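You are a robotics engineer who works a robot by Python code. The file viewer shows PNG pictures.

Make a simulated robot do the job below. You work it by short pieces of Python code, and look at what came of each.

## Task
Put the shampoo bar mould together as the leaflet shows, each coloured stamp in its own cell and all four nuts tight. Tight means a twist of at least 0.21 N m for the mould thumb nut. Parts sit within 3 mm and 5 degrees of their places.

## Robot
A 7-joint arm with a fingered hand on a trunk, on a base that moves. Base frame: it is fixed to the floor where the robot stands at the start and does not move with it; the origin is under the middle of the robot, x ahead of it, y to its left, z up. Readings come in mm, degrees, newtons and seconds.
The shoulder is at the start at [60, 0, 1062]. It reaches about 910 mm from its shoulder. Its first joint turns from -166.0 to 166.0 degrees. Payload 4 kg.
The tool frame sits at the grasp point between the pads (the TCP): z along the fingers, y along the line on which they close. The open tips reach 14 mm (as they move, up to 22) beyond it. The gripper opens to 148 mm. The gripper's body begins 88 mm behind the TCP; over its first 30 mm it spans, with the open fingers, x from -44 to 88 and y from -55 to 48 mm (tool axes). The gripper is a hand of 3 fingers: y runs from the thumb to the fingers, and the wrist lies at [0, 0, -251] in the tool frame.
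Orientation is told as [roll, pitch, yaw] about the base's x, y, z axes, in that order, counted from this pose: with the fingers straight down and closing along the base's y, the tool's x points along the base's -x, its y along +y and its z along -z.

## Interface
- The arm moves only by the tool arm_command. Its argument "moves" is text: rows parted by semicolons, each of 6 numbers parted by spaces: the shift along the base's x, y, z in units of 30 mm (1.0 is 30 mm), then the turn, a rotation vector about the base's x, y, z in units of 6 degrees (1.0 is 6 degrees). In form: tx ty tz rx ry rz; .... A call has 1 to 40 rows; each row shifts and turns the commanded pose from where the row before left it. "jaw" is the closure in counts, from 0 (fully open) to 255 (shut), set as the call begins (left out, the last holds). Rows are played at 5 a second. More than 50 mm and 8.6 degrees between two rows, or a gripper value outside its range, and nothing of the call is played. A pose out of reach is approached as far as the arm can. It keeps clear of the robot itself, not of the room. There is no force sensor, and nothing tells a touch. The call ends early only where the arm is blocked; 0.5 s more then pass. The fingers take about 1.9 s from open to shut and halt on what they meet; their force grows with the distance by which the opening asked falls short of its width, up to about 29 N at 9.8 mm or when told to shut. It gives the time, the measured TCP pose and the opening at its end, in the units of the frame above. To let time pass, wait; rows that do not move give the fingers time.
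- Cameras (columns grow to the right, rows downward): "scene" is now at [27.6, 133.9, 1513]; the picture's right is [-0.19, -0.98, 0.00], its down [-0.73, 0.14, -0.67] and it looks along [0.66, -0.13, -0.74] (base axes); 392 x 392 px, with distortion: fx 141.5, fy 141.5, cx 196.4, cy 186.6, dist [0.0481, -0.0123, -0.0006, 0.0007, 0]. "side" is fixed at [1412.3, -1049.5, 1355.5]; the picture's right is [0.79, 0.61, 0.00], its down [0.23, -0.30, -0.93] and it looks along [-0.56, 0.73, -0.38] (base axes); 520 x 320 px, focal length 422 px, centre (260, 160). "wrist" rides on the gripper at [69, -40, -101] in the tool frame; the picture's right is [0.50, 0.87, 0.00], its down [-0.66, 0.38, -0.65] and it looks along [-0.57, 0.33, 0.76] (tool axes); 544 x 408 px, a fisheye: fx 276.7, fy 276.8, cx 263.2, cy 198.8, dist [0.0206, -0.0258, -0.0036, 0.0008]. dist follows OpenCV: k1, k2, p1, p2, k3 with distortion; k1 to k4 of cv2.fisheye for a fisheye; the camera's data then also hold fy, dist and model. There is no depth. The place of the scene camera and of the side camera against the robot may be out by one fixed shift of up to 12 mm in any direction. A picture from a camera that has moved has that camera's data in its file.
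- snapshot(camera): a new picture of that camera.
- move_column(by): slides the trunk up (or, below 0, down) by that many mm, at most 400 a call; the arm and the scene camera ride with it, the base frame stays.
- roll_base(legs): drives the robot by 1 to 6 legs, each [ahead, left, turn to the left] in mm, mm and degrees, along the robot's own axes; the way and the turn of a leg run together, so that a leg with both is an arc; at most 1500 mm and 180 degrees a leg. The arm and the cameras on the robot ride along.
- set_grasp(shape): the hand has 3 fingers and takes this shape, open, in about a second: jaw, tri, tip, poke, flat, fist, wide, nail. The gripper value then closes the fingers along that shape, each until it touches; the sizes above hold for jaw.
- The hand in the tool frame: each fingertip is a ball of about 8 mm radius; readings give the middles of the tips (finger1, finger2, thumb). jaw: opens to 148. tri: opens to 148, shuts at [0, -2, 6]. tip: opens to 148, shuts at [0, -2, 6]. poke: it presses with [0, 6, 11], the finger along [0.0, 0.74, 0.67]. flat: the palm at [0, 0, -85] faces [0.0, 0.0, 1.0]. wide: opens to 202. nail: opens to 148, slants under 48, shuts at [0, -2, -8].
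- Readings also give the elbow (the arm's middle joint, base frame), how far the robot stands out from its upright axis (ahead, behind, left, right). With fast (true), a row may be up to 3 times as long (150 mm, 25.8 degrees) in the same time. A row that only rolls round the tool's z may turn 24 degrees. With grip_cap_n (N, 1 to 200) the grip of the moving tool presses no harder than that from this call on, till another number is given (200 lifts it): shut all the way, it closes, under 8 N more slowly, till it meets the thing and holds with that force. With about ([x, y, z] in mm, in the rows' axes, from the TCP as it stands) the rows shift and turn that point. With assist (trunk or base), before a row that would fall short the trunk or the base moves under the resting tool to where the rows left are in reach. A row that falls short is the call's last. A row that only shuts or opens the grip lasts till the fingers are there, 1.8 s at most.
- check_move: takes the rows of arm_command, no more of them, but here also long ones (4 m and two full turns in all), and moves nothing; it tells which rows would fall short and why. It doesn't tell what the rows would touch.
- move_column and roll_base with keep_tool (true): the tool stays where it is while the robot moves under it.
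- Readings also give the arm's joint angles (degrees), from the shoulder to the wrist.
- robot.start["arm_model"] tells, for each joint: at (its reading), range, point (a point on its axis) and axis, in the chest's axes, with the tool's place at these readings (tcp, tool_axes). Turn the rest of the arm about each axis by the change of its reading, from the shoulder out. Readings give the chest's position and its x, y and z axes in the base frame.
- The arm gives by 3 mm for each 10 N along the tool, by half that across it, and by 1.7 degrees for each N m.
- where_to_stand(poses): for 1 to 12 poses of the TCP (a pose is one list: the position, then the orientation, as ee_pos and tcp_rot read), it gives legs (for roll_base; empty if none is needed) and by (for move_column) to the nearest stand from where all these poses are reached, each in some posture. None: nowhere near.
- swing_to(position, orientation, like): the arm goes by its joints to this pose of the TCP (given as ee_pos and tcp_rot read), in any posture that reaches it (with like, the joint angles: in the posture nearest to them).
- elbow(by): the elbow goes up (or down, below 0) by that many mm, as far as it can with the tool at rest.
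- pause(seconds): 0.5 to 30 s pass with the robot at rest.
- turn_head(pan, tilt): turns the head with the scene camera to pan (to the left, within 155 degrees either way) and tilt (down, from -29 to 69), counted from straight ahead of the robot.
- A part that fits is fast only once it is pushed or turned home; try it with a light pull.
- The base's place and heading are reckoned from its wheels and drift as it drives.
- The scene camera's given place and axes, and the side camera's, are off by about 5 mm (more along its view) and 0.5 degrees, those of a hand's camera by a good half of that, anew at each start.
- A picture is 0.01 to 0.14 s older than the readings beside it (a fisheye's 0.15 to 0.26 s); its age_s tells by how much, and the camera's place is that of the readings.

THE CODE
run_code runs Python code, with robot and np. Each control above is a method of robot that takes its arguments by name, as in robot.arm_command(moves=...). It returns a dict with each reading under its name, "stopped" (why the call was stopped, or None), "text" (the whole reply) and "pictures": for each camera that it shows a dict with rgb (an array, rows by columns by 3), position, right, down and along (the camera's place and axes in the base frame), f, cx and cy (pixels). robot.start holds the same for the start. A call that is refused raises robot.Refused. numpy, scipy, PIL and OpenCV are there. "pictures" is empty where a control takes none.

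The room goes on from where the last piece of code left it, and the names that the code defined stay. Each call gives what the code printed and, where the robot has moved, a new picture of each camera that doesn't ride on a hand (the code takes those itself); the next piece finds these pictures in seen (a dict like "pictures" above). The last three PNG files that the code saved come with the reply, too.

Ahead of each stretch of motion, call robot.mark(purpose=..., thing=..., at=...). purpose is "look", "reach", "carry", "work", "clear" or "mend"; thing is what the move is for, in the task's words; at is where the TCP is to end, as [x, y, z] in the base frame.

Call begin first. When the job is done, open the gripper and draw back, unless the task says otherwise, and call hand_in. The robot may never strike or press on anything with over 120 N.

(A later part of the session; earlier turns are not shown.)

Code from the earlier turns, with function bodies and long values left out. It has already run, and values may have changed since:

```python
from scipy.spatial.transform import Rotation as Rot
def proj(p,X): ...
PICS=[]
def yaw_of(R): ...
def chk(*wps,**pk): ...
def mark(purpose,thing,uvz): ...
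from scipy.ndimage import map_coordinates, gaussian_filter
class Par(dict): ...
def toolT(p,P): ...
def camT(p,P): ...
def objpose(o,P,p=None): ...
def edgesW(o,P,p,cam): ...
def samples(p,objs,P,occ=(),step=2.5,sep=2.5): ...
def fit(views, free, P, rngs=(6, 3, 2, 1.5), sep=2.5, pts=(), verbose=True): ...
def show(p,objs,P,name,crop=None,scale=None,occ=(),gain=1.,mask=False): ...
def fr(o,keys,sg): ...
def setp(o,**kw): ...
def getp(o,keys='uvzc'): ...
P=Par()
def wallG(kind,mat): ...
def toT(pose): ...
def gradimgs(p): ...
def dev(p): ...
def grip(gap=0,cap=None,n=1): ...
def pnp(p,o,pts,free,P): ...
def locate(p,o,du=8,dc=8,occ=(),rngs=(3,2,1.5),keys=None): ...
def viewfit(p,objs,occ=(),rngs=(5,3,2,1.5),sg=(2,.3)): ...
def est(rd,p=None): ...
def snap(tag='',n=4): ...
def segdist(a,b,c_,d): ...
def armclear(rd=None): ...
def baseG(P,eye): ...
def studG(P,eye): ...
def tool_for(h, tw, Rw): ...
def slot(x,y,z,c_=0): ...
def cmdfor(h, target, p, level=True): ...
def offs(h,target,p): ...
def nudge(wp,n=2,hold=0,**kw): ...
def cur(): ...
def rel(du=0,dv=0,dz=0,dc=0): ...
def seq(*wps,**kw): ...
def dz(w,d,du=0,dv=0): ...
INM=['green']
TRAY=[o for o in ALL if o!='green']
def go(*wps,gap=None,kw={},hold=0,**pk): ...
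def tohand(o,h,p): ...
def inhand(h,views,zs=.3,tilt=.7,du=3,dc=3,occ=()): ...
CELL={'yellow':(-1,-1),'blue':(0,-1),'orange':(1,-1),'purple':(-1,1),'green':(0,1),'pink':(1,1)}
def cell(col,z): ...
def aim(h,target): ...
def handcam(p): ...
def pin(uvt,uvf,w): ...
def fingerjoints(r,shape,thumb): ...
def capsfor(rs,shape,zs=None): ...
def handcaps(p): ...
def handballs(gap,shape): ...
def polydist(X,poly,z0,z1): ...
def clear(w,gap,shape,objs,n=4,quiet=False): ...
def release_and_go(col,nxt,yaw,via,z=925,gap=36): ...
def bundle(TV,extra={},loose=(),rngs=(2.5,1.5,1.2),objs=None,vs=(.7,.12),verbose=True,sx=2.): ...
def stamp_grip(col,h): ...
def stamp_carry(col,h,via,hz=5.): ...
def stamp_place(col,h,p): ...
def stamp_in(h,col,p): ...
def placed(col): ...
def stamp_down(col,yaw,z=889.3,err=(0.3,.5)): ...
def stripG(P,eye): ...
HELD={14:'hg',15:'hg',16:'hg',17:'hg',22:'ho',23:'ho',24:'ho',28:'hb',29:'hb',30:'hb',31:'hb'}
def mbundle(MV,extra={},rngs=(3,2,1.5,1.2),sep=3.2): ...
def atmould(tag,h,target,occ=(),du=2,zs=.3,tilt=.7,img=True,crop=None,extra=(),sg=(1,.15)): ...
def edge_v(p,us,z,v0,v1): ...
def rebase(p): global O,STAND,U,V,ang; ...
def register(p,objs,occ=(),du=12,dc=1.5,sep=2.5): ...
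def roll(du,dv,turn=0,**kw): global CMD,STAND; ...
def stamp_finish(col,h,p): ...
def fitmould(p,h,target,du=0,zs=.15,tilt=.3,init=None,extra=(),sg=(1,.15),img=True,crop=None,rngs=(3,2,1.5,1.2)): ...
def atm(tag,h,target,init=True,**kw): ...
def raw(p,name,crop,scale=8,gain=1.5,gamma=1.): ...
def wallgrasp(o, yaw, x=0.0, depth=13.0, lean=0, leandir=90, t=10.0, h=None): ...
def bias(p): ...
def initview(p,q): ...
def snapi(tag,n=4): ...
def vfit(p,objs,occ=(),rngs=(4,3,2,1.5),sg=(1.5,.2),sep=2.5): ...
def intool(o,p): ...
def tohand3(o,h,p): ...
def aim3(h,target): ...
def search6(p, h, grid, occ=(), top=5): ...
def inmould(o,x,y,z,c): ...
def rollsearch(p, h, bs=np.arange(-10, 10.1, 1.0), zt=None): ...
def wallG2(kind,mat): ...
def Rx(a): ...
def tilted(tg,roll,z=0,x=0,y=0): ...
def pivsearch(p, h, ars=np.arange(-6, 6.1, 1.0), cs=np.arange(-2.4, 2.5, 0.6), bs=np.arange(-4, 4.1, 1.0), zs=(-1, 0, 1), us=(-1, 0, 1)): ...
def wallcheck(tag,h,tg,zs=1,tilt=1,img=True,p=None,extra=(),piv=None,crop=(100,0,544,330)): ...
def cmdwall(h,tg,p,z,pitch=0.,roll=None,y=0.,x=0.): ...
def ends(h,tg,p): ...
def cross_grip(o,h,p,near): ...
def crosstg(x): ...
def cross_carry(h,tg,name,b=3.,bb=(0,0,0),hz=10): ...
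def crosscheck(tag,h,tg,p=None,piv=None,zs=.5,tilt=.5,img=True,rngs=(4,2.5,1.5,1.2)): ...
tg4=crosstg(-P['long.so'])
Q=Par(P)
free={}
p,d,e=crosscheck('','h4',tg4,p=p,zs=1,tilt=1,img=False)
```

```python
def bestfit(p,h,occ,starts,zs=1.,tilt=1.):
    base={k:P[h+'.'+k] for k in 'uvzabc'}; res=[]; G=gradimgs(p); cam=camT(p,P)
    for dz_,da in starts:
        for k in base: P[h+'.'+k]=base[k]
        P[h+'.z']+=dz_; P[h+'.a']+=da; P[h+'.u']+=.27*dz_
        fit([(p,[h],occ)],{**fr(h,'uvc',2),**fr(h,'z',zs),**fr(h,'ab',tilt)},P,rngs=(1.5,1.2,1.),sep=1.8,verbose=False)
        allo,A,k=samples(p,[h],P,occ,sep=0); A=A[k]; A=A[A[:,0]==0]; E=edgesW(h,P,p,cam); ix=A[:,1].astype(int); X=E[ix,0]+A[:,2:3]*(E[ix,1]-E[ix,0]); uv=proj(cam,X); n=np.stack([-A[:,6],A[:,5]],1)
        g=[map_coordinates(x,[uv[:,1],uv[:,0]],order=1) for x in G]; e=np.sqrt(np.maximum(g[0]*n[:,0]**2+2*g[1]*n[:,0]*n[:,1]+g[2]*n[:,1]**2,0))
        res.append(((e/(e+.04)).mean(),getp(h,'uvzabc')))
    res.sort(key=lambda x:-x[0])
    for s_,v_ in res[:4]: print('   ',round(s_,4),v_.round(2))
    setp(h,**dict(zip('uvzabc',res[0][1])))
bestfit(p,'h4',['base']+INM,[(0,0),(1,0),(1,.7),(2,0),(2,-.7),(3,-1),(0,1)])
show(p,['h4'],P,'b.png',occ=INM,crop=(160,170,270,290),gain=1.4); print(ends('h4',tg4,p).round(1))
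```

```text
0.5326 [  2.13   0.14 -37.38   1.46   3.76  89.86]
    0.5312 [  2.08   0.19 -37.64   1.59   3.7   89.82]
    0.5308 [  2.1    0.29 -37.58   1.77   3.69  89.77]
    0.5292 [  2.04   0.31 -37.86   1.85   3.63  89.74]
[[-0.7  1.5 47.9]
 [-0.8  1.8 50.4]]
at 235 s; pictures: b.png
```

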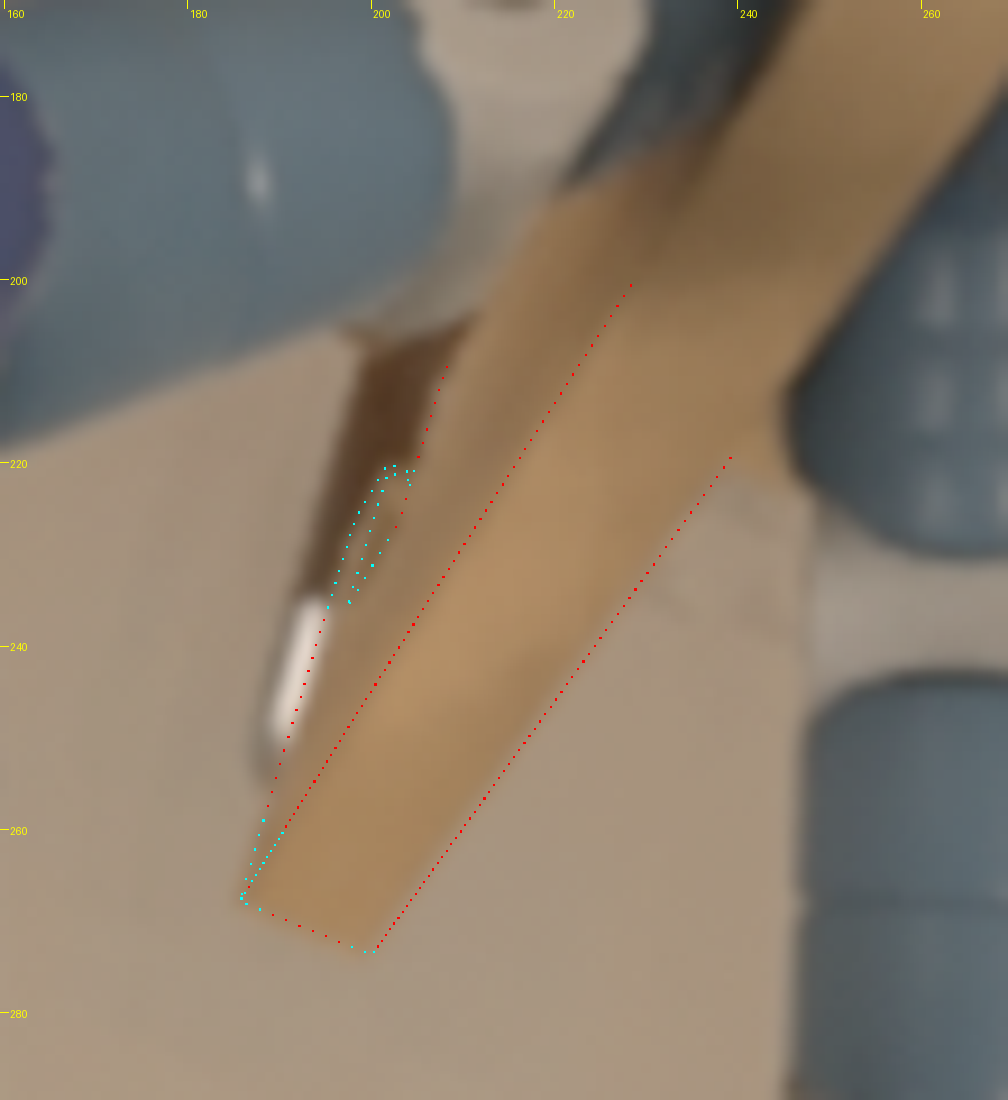

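```python
w=cmdwall('h4',tg4,p,26.,roll=0.); go(dz(w,17),w,vmax=9,acc=5,vend=3.5,blend=3,hold=2)
p,d,e=crosscheck('c4 hover 2','h4',tg4,zs=.3,tilt=.4)
```

```text
t 236.1 cmd [151.1 405.1 962.1] yaw -0.1 err [-0.2  0.3  0.5] [-0.12  0.06  0.27] gap 14.7 q [-13.1, 63.9, -14.3, 42.9, 10.1, 76.8, -69.5]  
  pic 90 c4 hover 2 n 5 track err [0.6 1.1 0.7] [-0.15  0.07  0.29]
med res ['90:0.27(674)']
 v90: u=0.03(0.08) v=-1.17(0.05) z=-0.56(0.10) a=0.28(0.05) b=-0.24(0.05) c=-0.05(0.03)
med res ['90:0.13(254)']
 h4: u=2.17(0.07) v=0.10(0.12) c=89.39(0.08) z=-37.18(0.22) a=1.32(0.22) b=3.75(0.10)
   along,across,up [ 1.   -0.05 25.79] roll,pitch,yaw [-0.26 -0.37 -0.44] ends [[1.0, 0.5, 25.4], [1.0, -0.6, 26.2]] [[5.7, 6.5, 2.7], [-6.2, 6.5, 4.0], [0.0, -14.7, 5.8]]
at 236 s; pictures: scene, side, a.png, b.png
```

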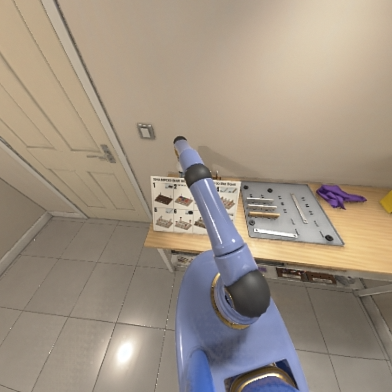

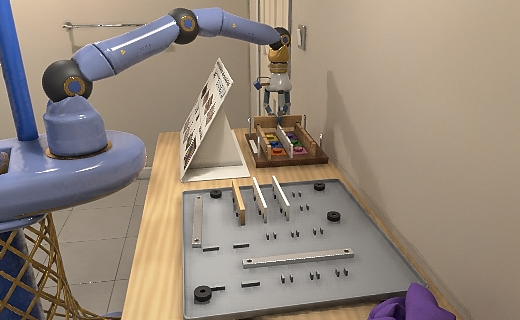

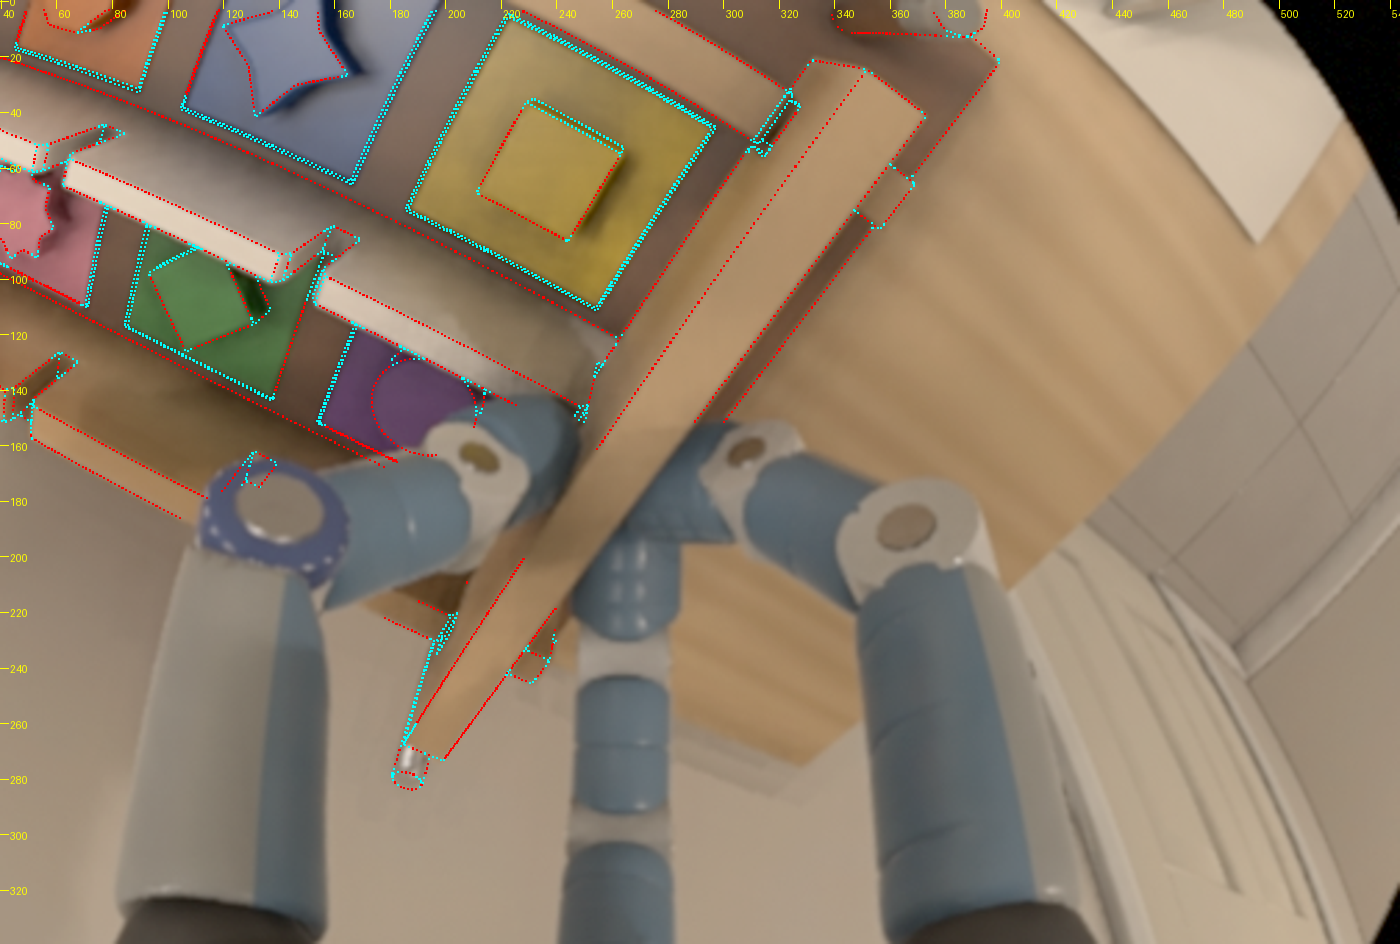

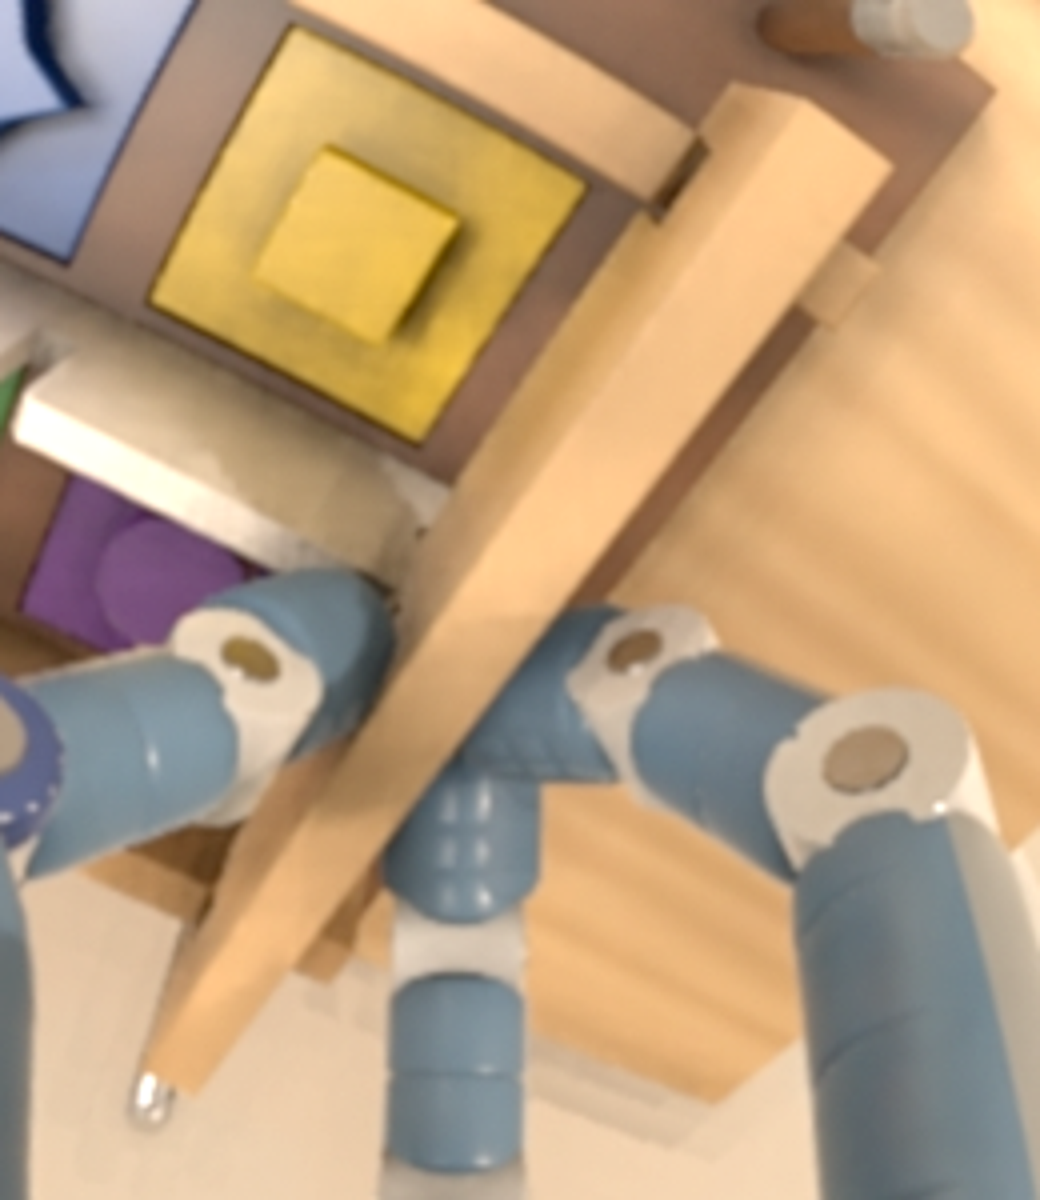

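```python
a=rel(dv=-1.0,dc=.2); r=seq(dz(a,-1),dz(a,-3),dz(a,-5),dz(a,-7),dz(a,-8.3),dz(a,-8.3),dz(a,-8.3))
p,d,e=crosscheck('c4 in','h4',tg4,zs=.5,tilt=.5)
```

```text
t 237.6 cmd [151.1 404.1 953.8] yaw 0.1 err [ 1.3 -0.2  2.1] [-0.02  0.06  0.07] gap 15.0 q [-13.5, 63.7, -14.2, 44.6, 10.0, 75.1, -69.4]  
  pic 91 c4 in n 5 track err [0.5 0.3 1.7] [-0.    0.05  0.09]
med res ['91:0.31(653)']
 v91: u=-0.08(0.07) v=-1.37(0.06) z=-0.61(0.09) a=-0.21(0.05) b=0.06(0.06) c=0.22(0.03)
med res ['91:0.08(235)']
 h4: u=2.34(0.08) v=-0.16(0.13) c=89.87(0.07) z=-36.77(0.29) a=0.81(0.23) b=3.08(0.10)
   along,across,up [-1.41  0.16 18.88] roll,pitch,yaw [-0.68  0.47  0.31] ends [[-1.4, -0.2, 19.4], [-1.4, 0.5, 18.3]] [[5.7, 6.5, 2.7], [-6.2, 6.5, 4.0], [-0.1, -13.4, 5.5]]
at 238 s; pictures: scene, side, a.png, b.png
```

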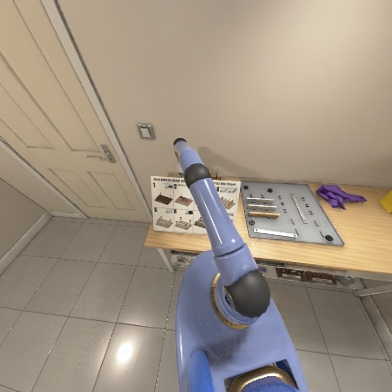

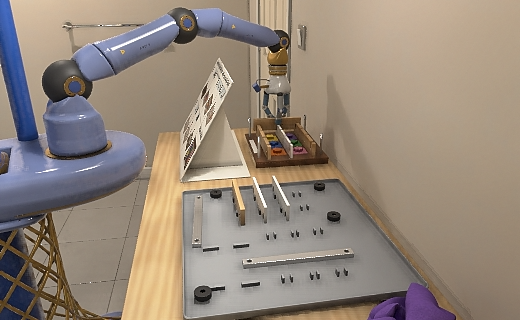

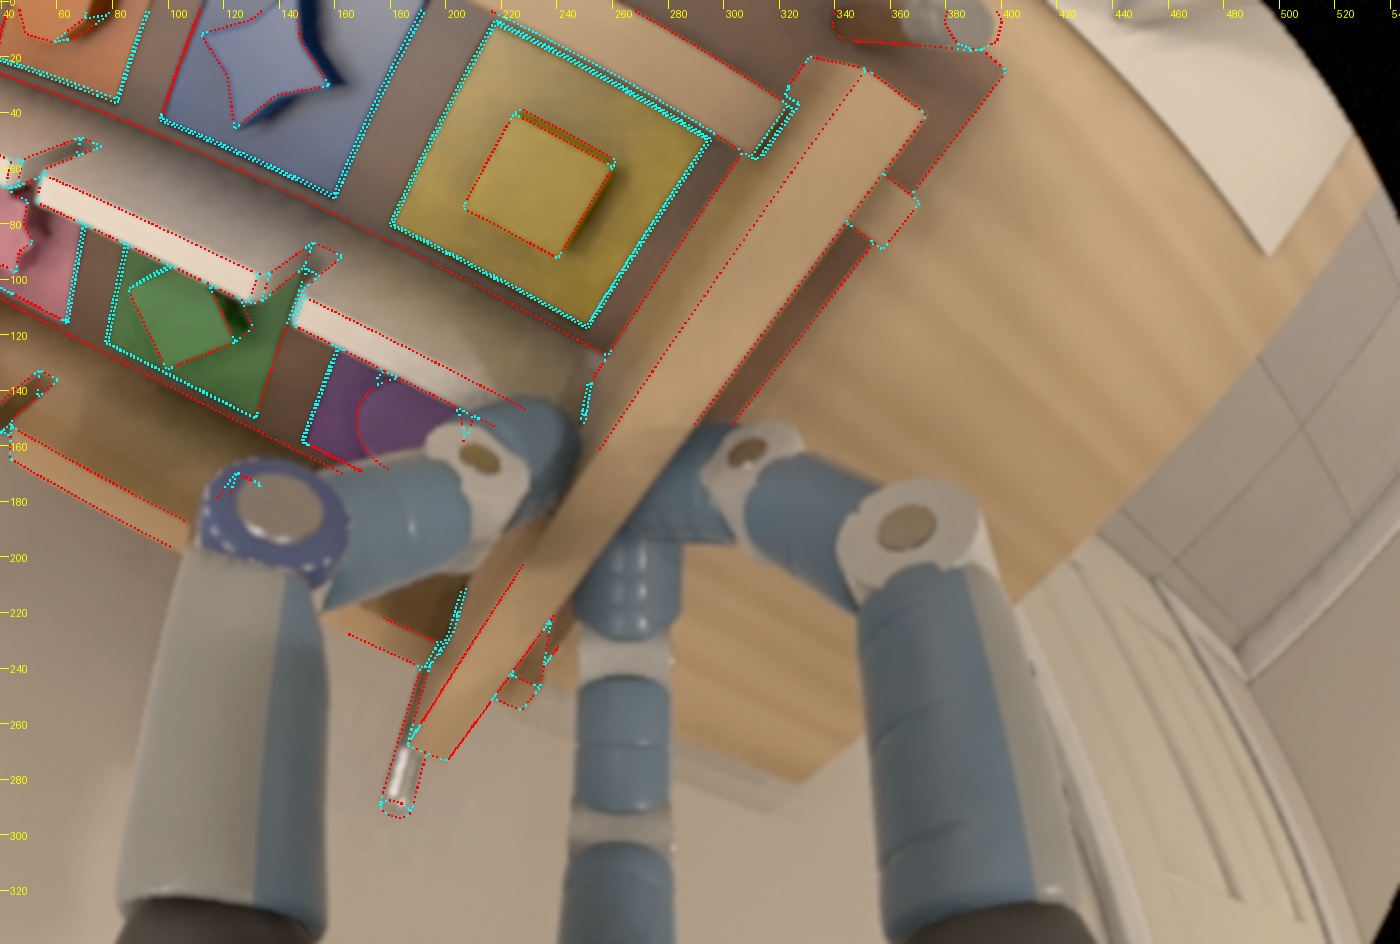

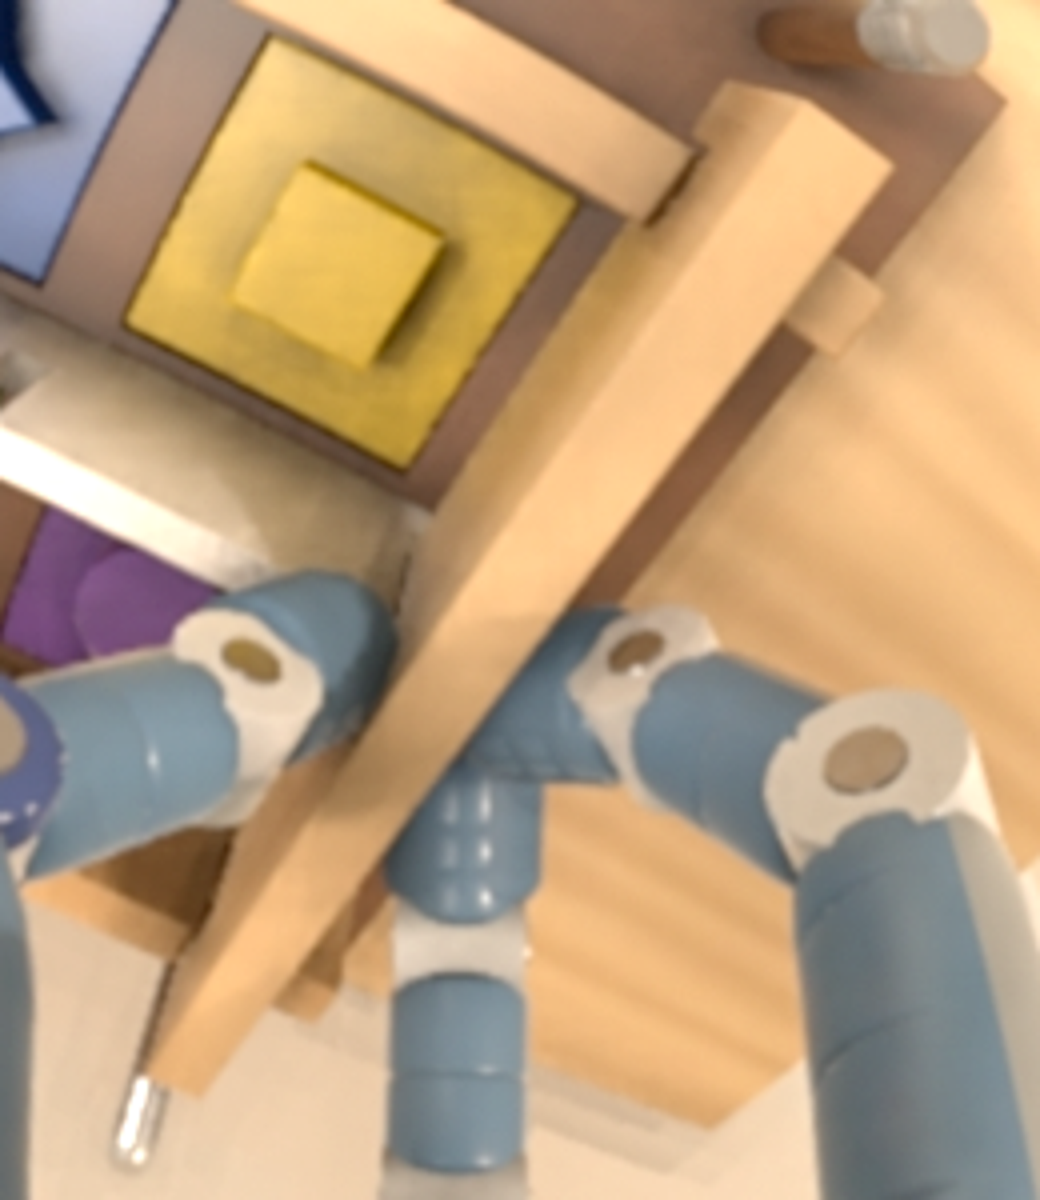

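```python
Q=Par(P); n='v%d'%p['id']; walls=['lA','lW','lB']; free={**fr(n,'uvz',1.),**fr(n,'abc',.2)}
for o in walls: free.update({**fr(o,'u',.5),**fr(o,'v',.3),**fr(o,'a',1.5),**fr(o,'c',.15)})
for o in CELL: free.update(fr(o,'uv',.4))
fit([(p,['base','studs']+INM,['h4'])],free,Q,rngs=(3,2,1.5,1.2),sep=2.2)
to,Ro=objpose('h4',Q,p); print((tg4[1].T@(to-tg4[0])).round(2),np.degrees(Rot.from_matrix(tg4[1].T@Ro).as_rotvec()).round(2), toolT(p,Q)[0])
show(p,['base','studs','h4']+INM,Q,'a.png',crop=(160,0,420,200),gain=1.5)
```

```text
med res ['91:0.16(1024)']
 v91: u=0.32(0.08) v=-1.37(0.10) z=0.17(0.12) a=-0.60(0.08) b=0.18(0.05) c=0.39(0.03)
 lA: u=0.52(0.12) v=-66.42(0.29) a=-0.24(0.41) c=0.10(0.10)
 lW: u=-0.01(0.11) v=0.26(0.25) a=-0.22(0.33) c=0.17(0.06)
 lB: u=-0.84(0.14) v=66.84(0.24) a=-0.34(0.32) c=0.04(0.08)
 yellow: u=-64.14(0.08) v=-32.24(0.09)
 blue: u=-0.06(0.11) v=-32.59(0.12)
 orange: u=64.31(0.22) v=-32.26(0.18)
 purple: u=-64.73(0.18) v=32.34(0.21)
 green: u=-0.26(0.15) v=31.88(0.14)
 pink: u=64.75(0.19) v=33.34(0.15)
[-1.65 -0.17 19.67] [-0.56  0.86  0.48] [152.   403.06 955.71]
at 238 s; pictures: a.png
```

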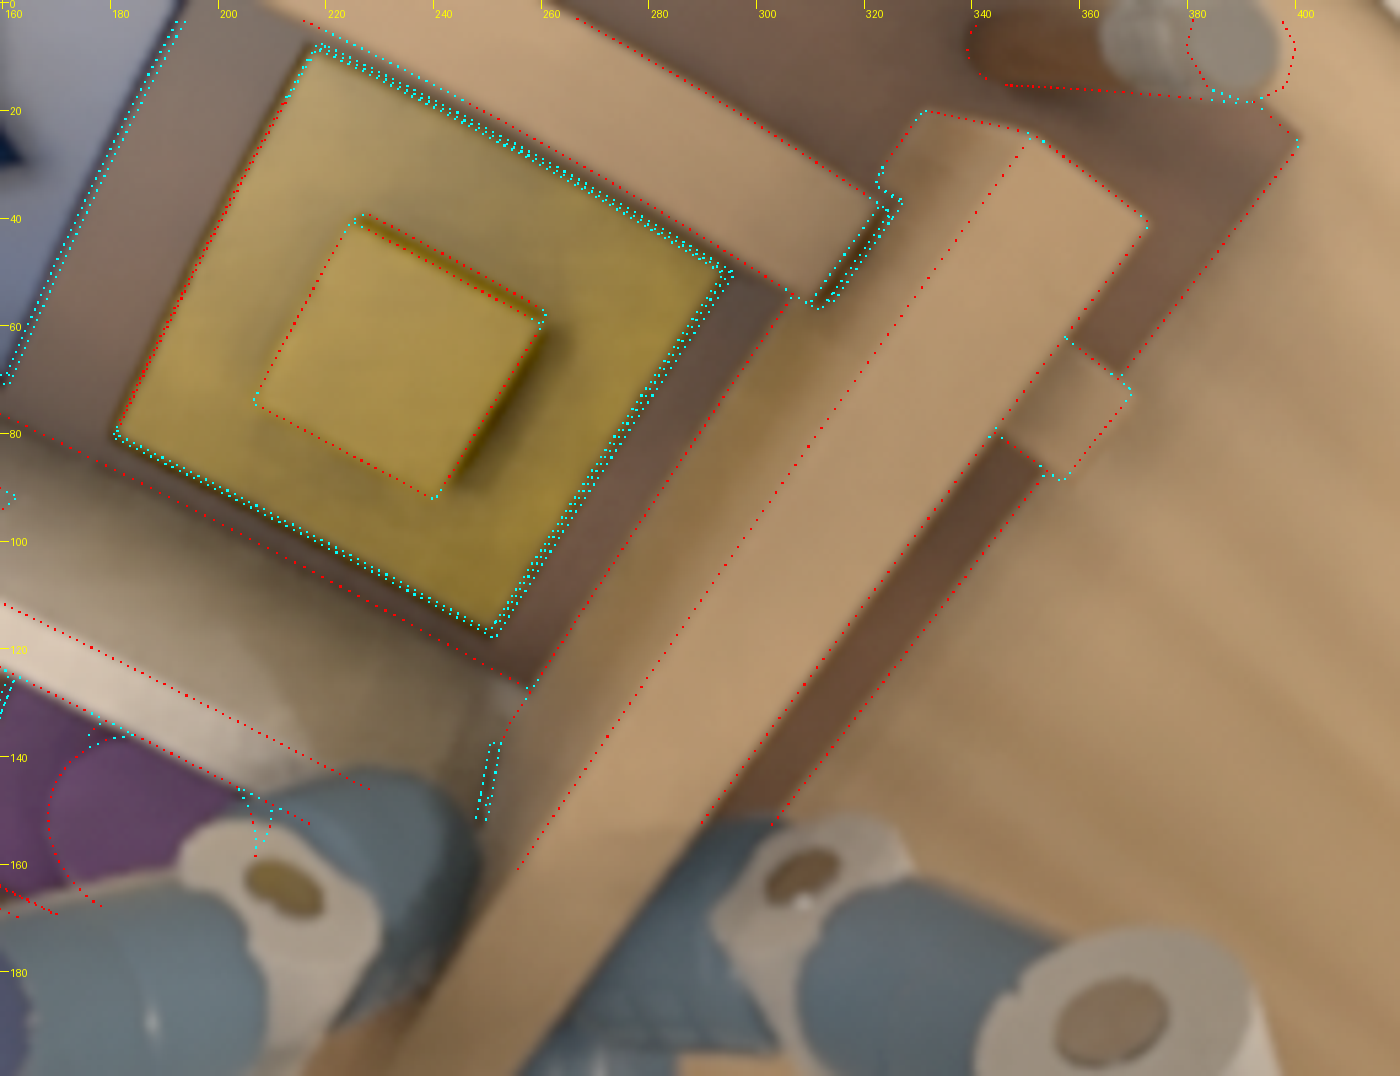

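```python
for k in free:
    if k.split('.')[0] in CELL: P[k]=Q[k]
a=rel(dv=1.0); r=seq(a,dz(a,-.5),dz(a,-.5),dz(a,-.5))
p,d,e=crosscheck('c4 in 2','h4',tg4,zs=.5,tilt=.5,img=False)
show(p,['base','studs','h4']+INM,P,'a.png',crop=(160,0,420,200),gain=1.5)
```

```text
t 238.5 cmd [151.1 405.1 953.3] yaw 0.1 err [ 0.9 -0.6  3.2] [-0.02  0.06  0.07] gap 15.0 q [-13.3, 64.1, -14.2, 44.0, 10.0, 75.4, -69.4]  
  pic 92 c4 in 2 n 5 track err [0.8 0.2 2.3] [-0.02  0.05  0.06]
med res ['92:0.21(625)']
 v92: u=-0.21(0.07) v=-1.89(0.07) z=-1.03(0.10) a=0.33(0.05) b=-0.05(0.05) c=0.10(0.03)
med res ['92:0.07(243)']
 h4: u=2.26(0.08) v=-0.37(0.12) c=90.06(0.07) z=-36.92(0.29) a=0.44(0.22) b=3.12(0.10)
   along,across,up [-0.91  0.09 18.41] roll,pitch,yaw [-0.75  0.33  0.32] ends [[-0.9, -0.3, 18.8], [-0.9, 0.5, 18.0]] [[5.7, 6.5, 2.7], [-6.2, 6.5, 4.0], [-0.1, -13.4, 5.5]]
at 239 s; pictures: scene, side, a.png
```

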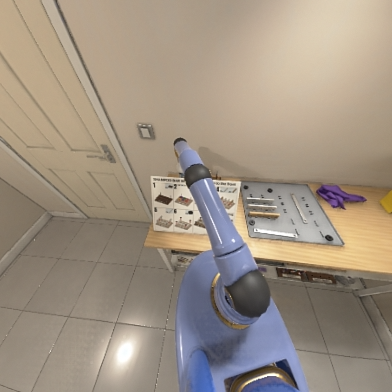

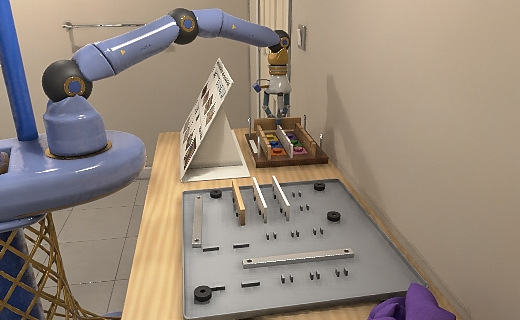

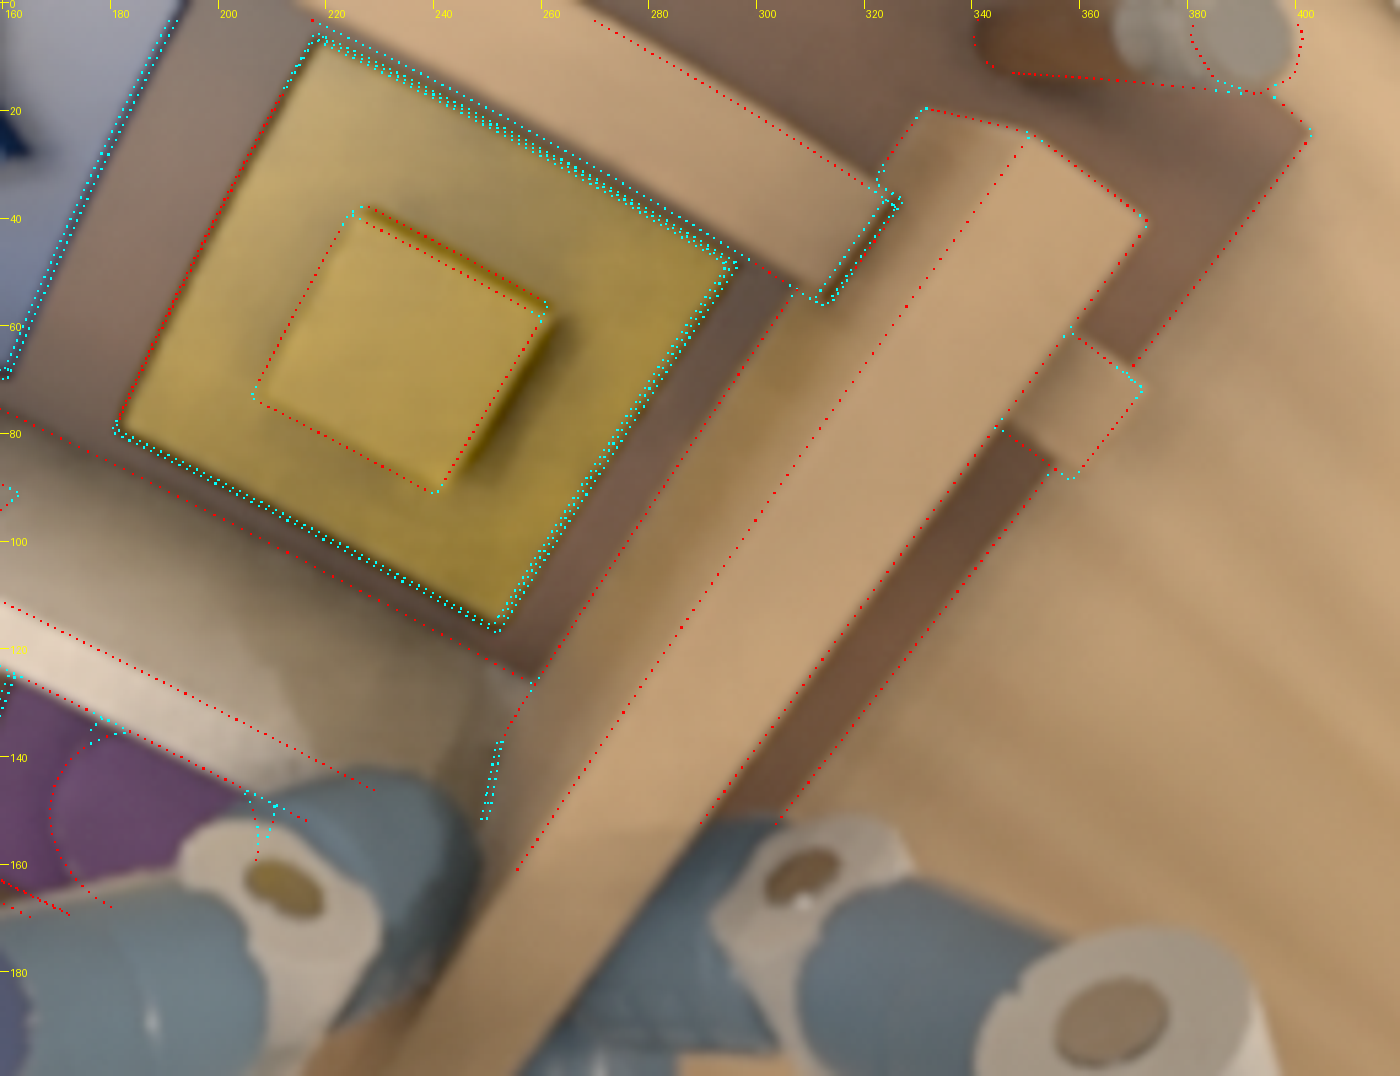

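```python
raw(PICS[78],'a.png',(360,45,470,135),11,2.,.8)
raw(PICS[86],'b.png',(20,20,140,160),8,1.8,.8)
raw(PICS[89],'c.png',(290,10,350,70),16,1.6,.8)
```

```text
at 239 s; pictures: a.png, b.png, c.png
```

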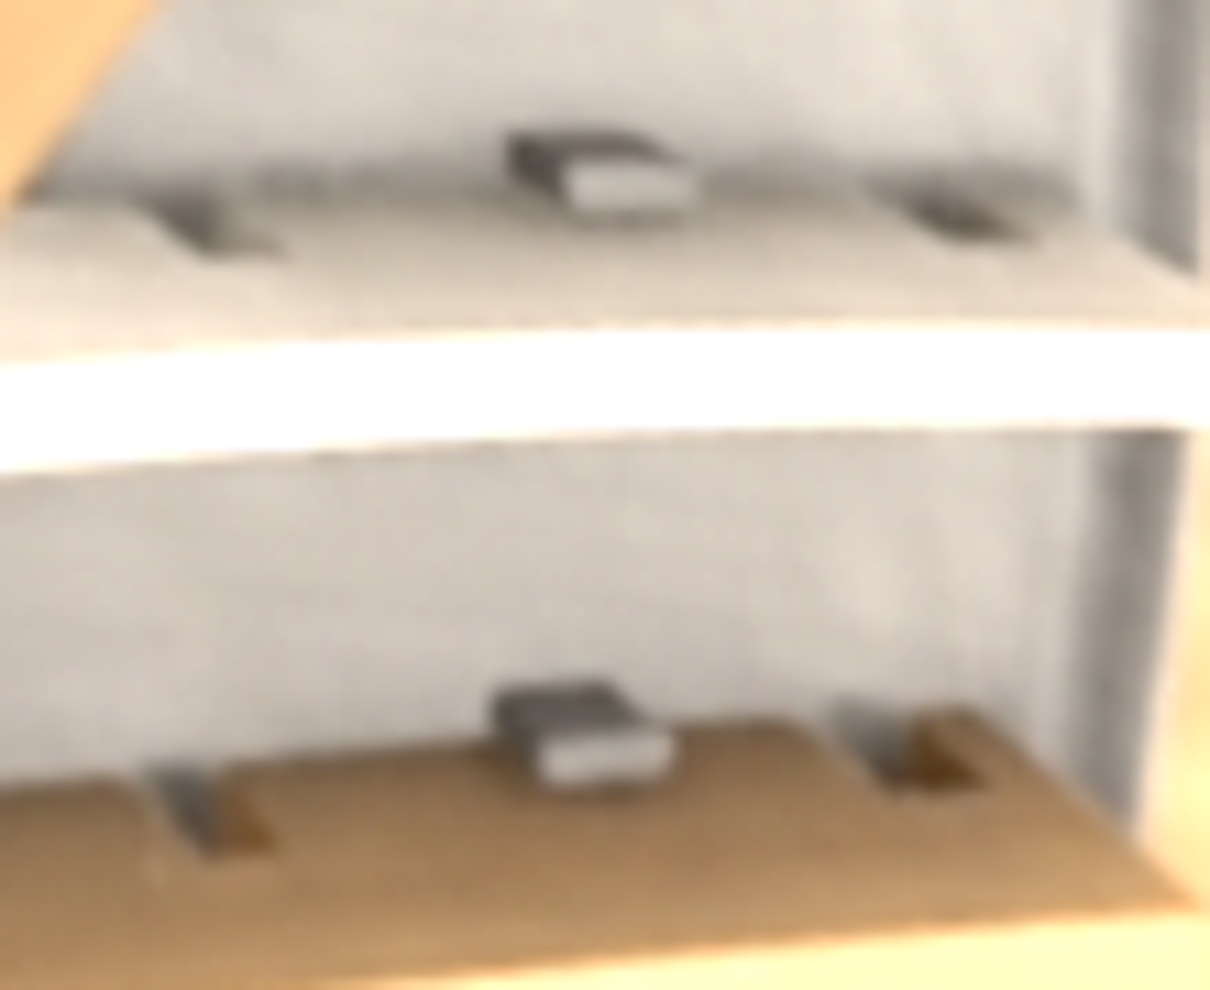

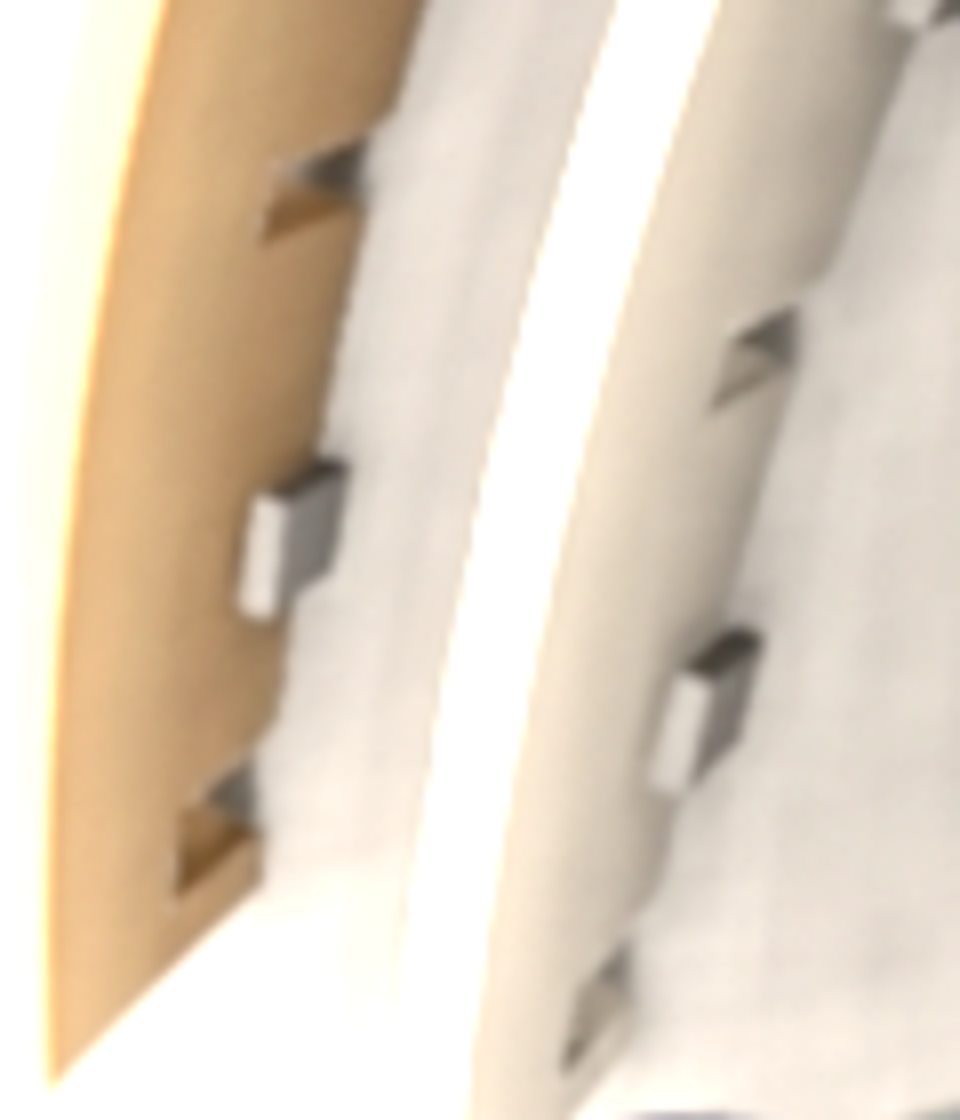

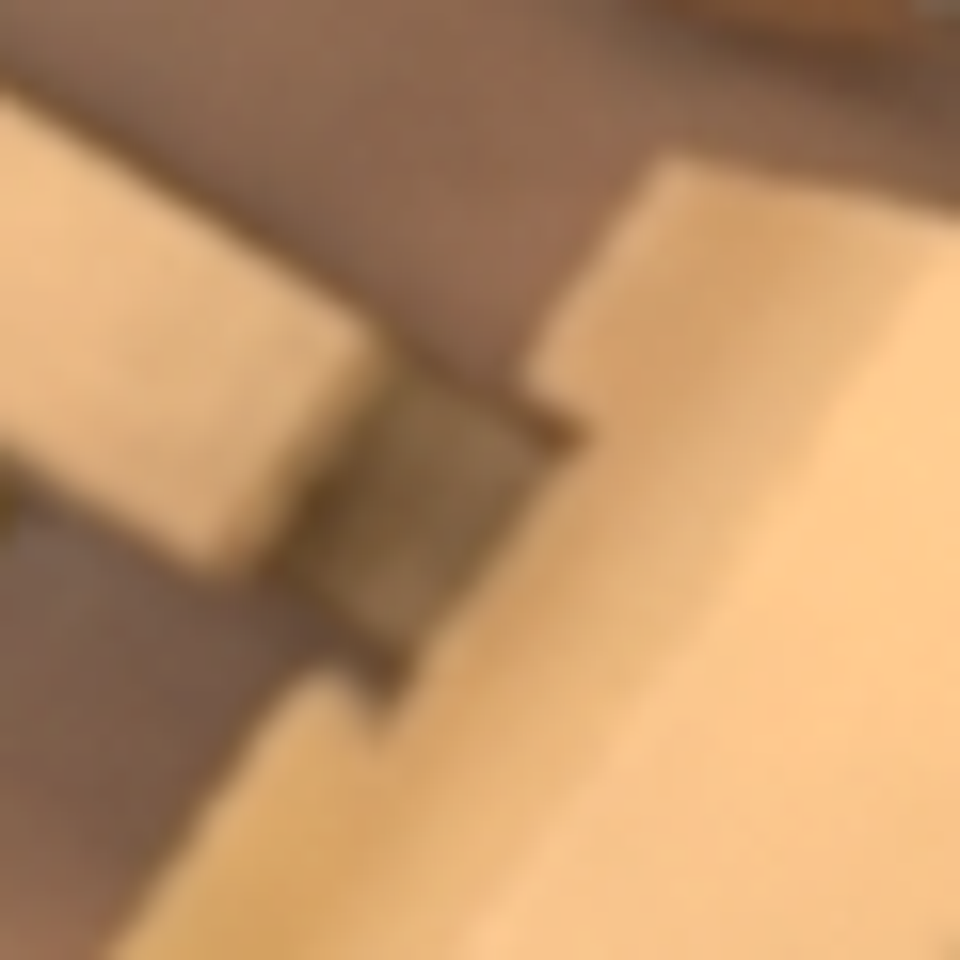

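```python
a=rel(dz=2.,dv=.5); r=seq(a,a)
mark('clear','cross wall (wood, left end)',dz(a,50)[:3]); grip(32,n=3)
p=snapi('c4 released')
def seatcheck(o,tg,p,zs=np.arange(-1,20.1,1.5),img='a.png'):
    x=objpose('base',P)[1].T@(tg[0]-objpose('base',P)[0]); inmould(o,x[0],x[1],0,90); INM.remove(o)
    walls=[q for q in INM if q[0] in 'lc' and len(q)==2]; n='v%d'%p['id']; pr={n+'.'+k:P[n+'.'+k] for k in 'uvzabc'}
    G=gradimgs(p); cam=camT(p,P); res=[]
    for z in zs:
        P[o+'.z']=z; allo,A,k=samples(p,[o],P,['base']+INM,sep=0); A=A[k]; A=A[A[:,0]==0]; E=edgesW(o,P,p,cam); ix=A[:,1].astype(int); X=E[ix,0]+A[:,2:3]*(E[ix,1]-E[ix,0]); uv=proj(cam,X); nn=np.stack([-A[:,6],A[:,5]],1)
        g=[map_coordinates(gaussian_filter(x_,.7),[uv[:,1],uv[:,0]],order=1) for x_ in G]; e=np.sqrt(np.maximum(g[0]*nn[:,0]**2+2*g[1]*nn[:,0]*nn[:,1]+g[2]*nn[:,1]**2,0)); res.append((round(float((e/(e+.04)).mean()),2),float(z)))
    print(res); P[o+'.z']=max(res)[1]
    fit([(p,['base','studs','strip']+INM,[o])],{**fr(n,'uvz',1.),**fr(n,'ab',.15),**fr(n,'c',.3)},P,rngs=(3,2,1.5,1.2),sep=2.5,prior0=pr)
    INM.append(o); fit([(p,[o],['base']+INM[:-1])],{**fr(o,'uv',.7),**fr(o,'z',2),**fr(o,'ab',1),**fr(o,'c',.5)},P,rngs=(3,2,1.5,1.2),sep=1.8)
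    show(p,['base','studs','strip']+INM,P,img,crop=(40,0,544,340),gain=1.5)
seatcheck('c4',tg4,p)
```

```text
t 239.0 cmd [151.1 405.6 955.3] yaw 0.1 err [ 1.1 -1.   1.3] [-0.12  0.06  0.07] gap 15.0 q [-13.3, 64.0, -14.2, 44.1, 10.0, 75.5, -69.5]  
t 240.6 cmd [151.1 405.6 955.3] yaw 0.1 err [ 1.4 -1.   1.4] [-0.12  0.06  0.07] gap 31.6 q [-13.2, 64.0, -14.2, 44.0, 10.0, 75.5, -69.5]  
   tips [[19.5, 11.1, 5.9], [-20.7, 10.9, 6.1], [-0.3, -24.7, 5.8]]
  pic 93 c4 released n 5 track err [ 1.5 -0.5  0.5] [-0.1   0.05  0.07]
[(0.56, -1.0), (0.59, 0.5), (0.62, 2.0), (0.62, 3.5), (0.59, 5.0), (0.54, 6.5), (0.47, 8.0), (0.4, 9.5), (0.33, 11.0), (0.29, 12.5), (0.26, 14.0), (0.24, 15.5), (0.24, 17.0), (0.24, 18.5), (0.25, 20.0)]
med res ['93:0.27(932)']
 v93: u=0.33(0.06) v=-0.89(0.04) z=-1.39(0.08) a=0.29(0.05) b=0.00(0.04) c=0.18(0.02)
med res ['93:0.09(215)']
 c4: u=-99.02(0.16) v=0.48(0.17) z=-0.00(0.40) a=0.60(0.34) b=0.21(0.22) c=90.02(0.09)
at 241 s; pictures: scene, side, a.png
```

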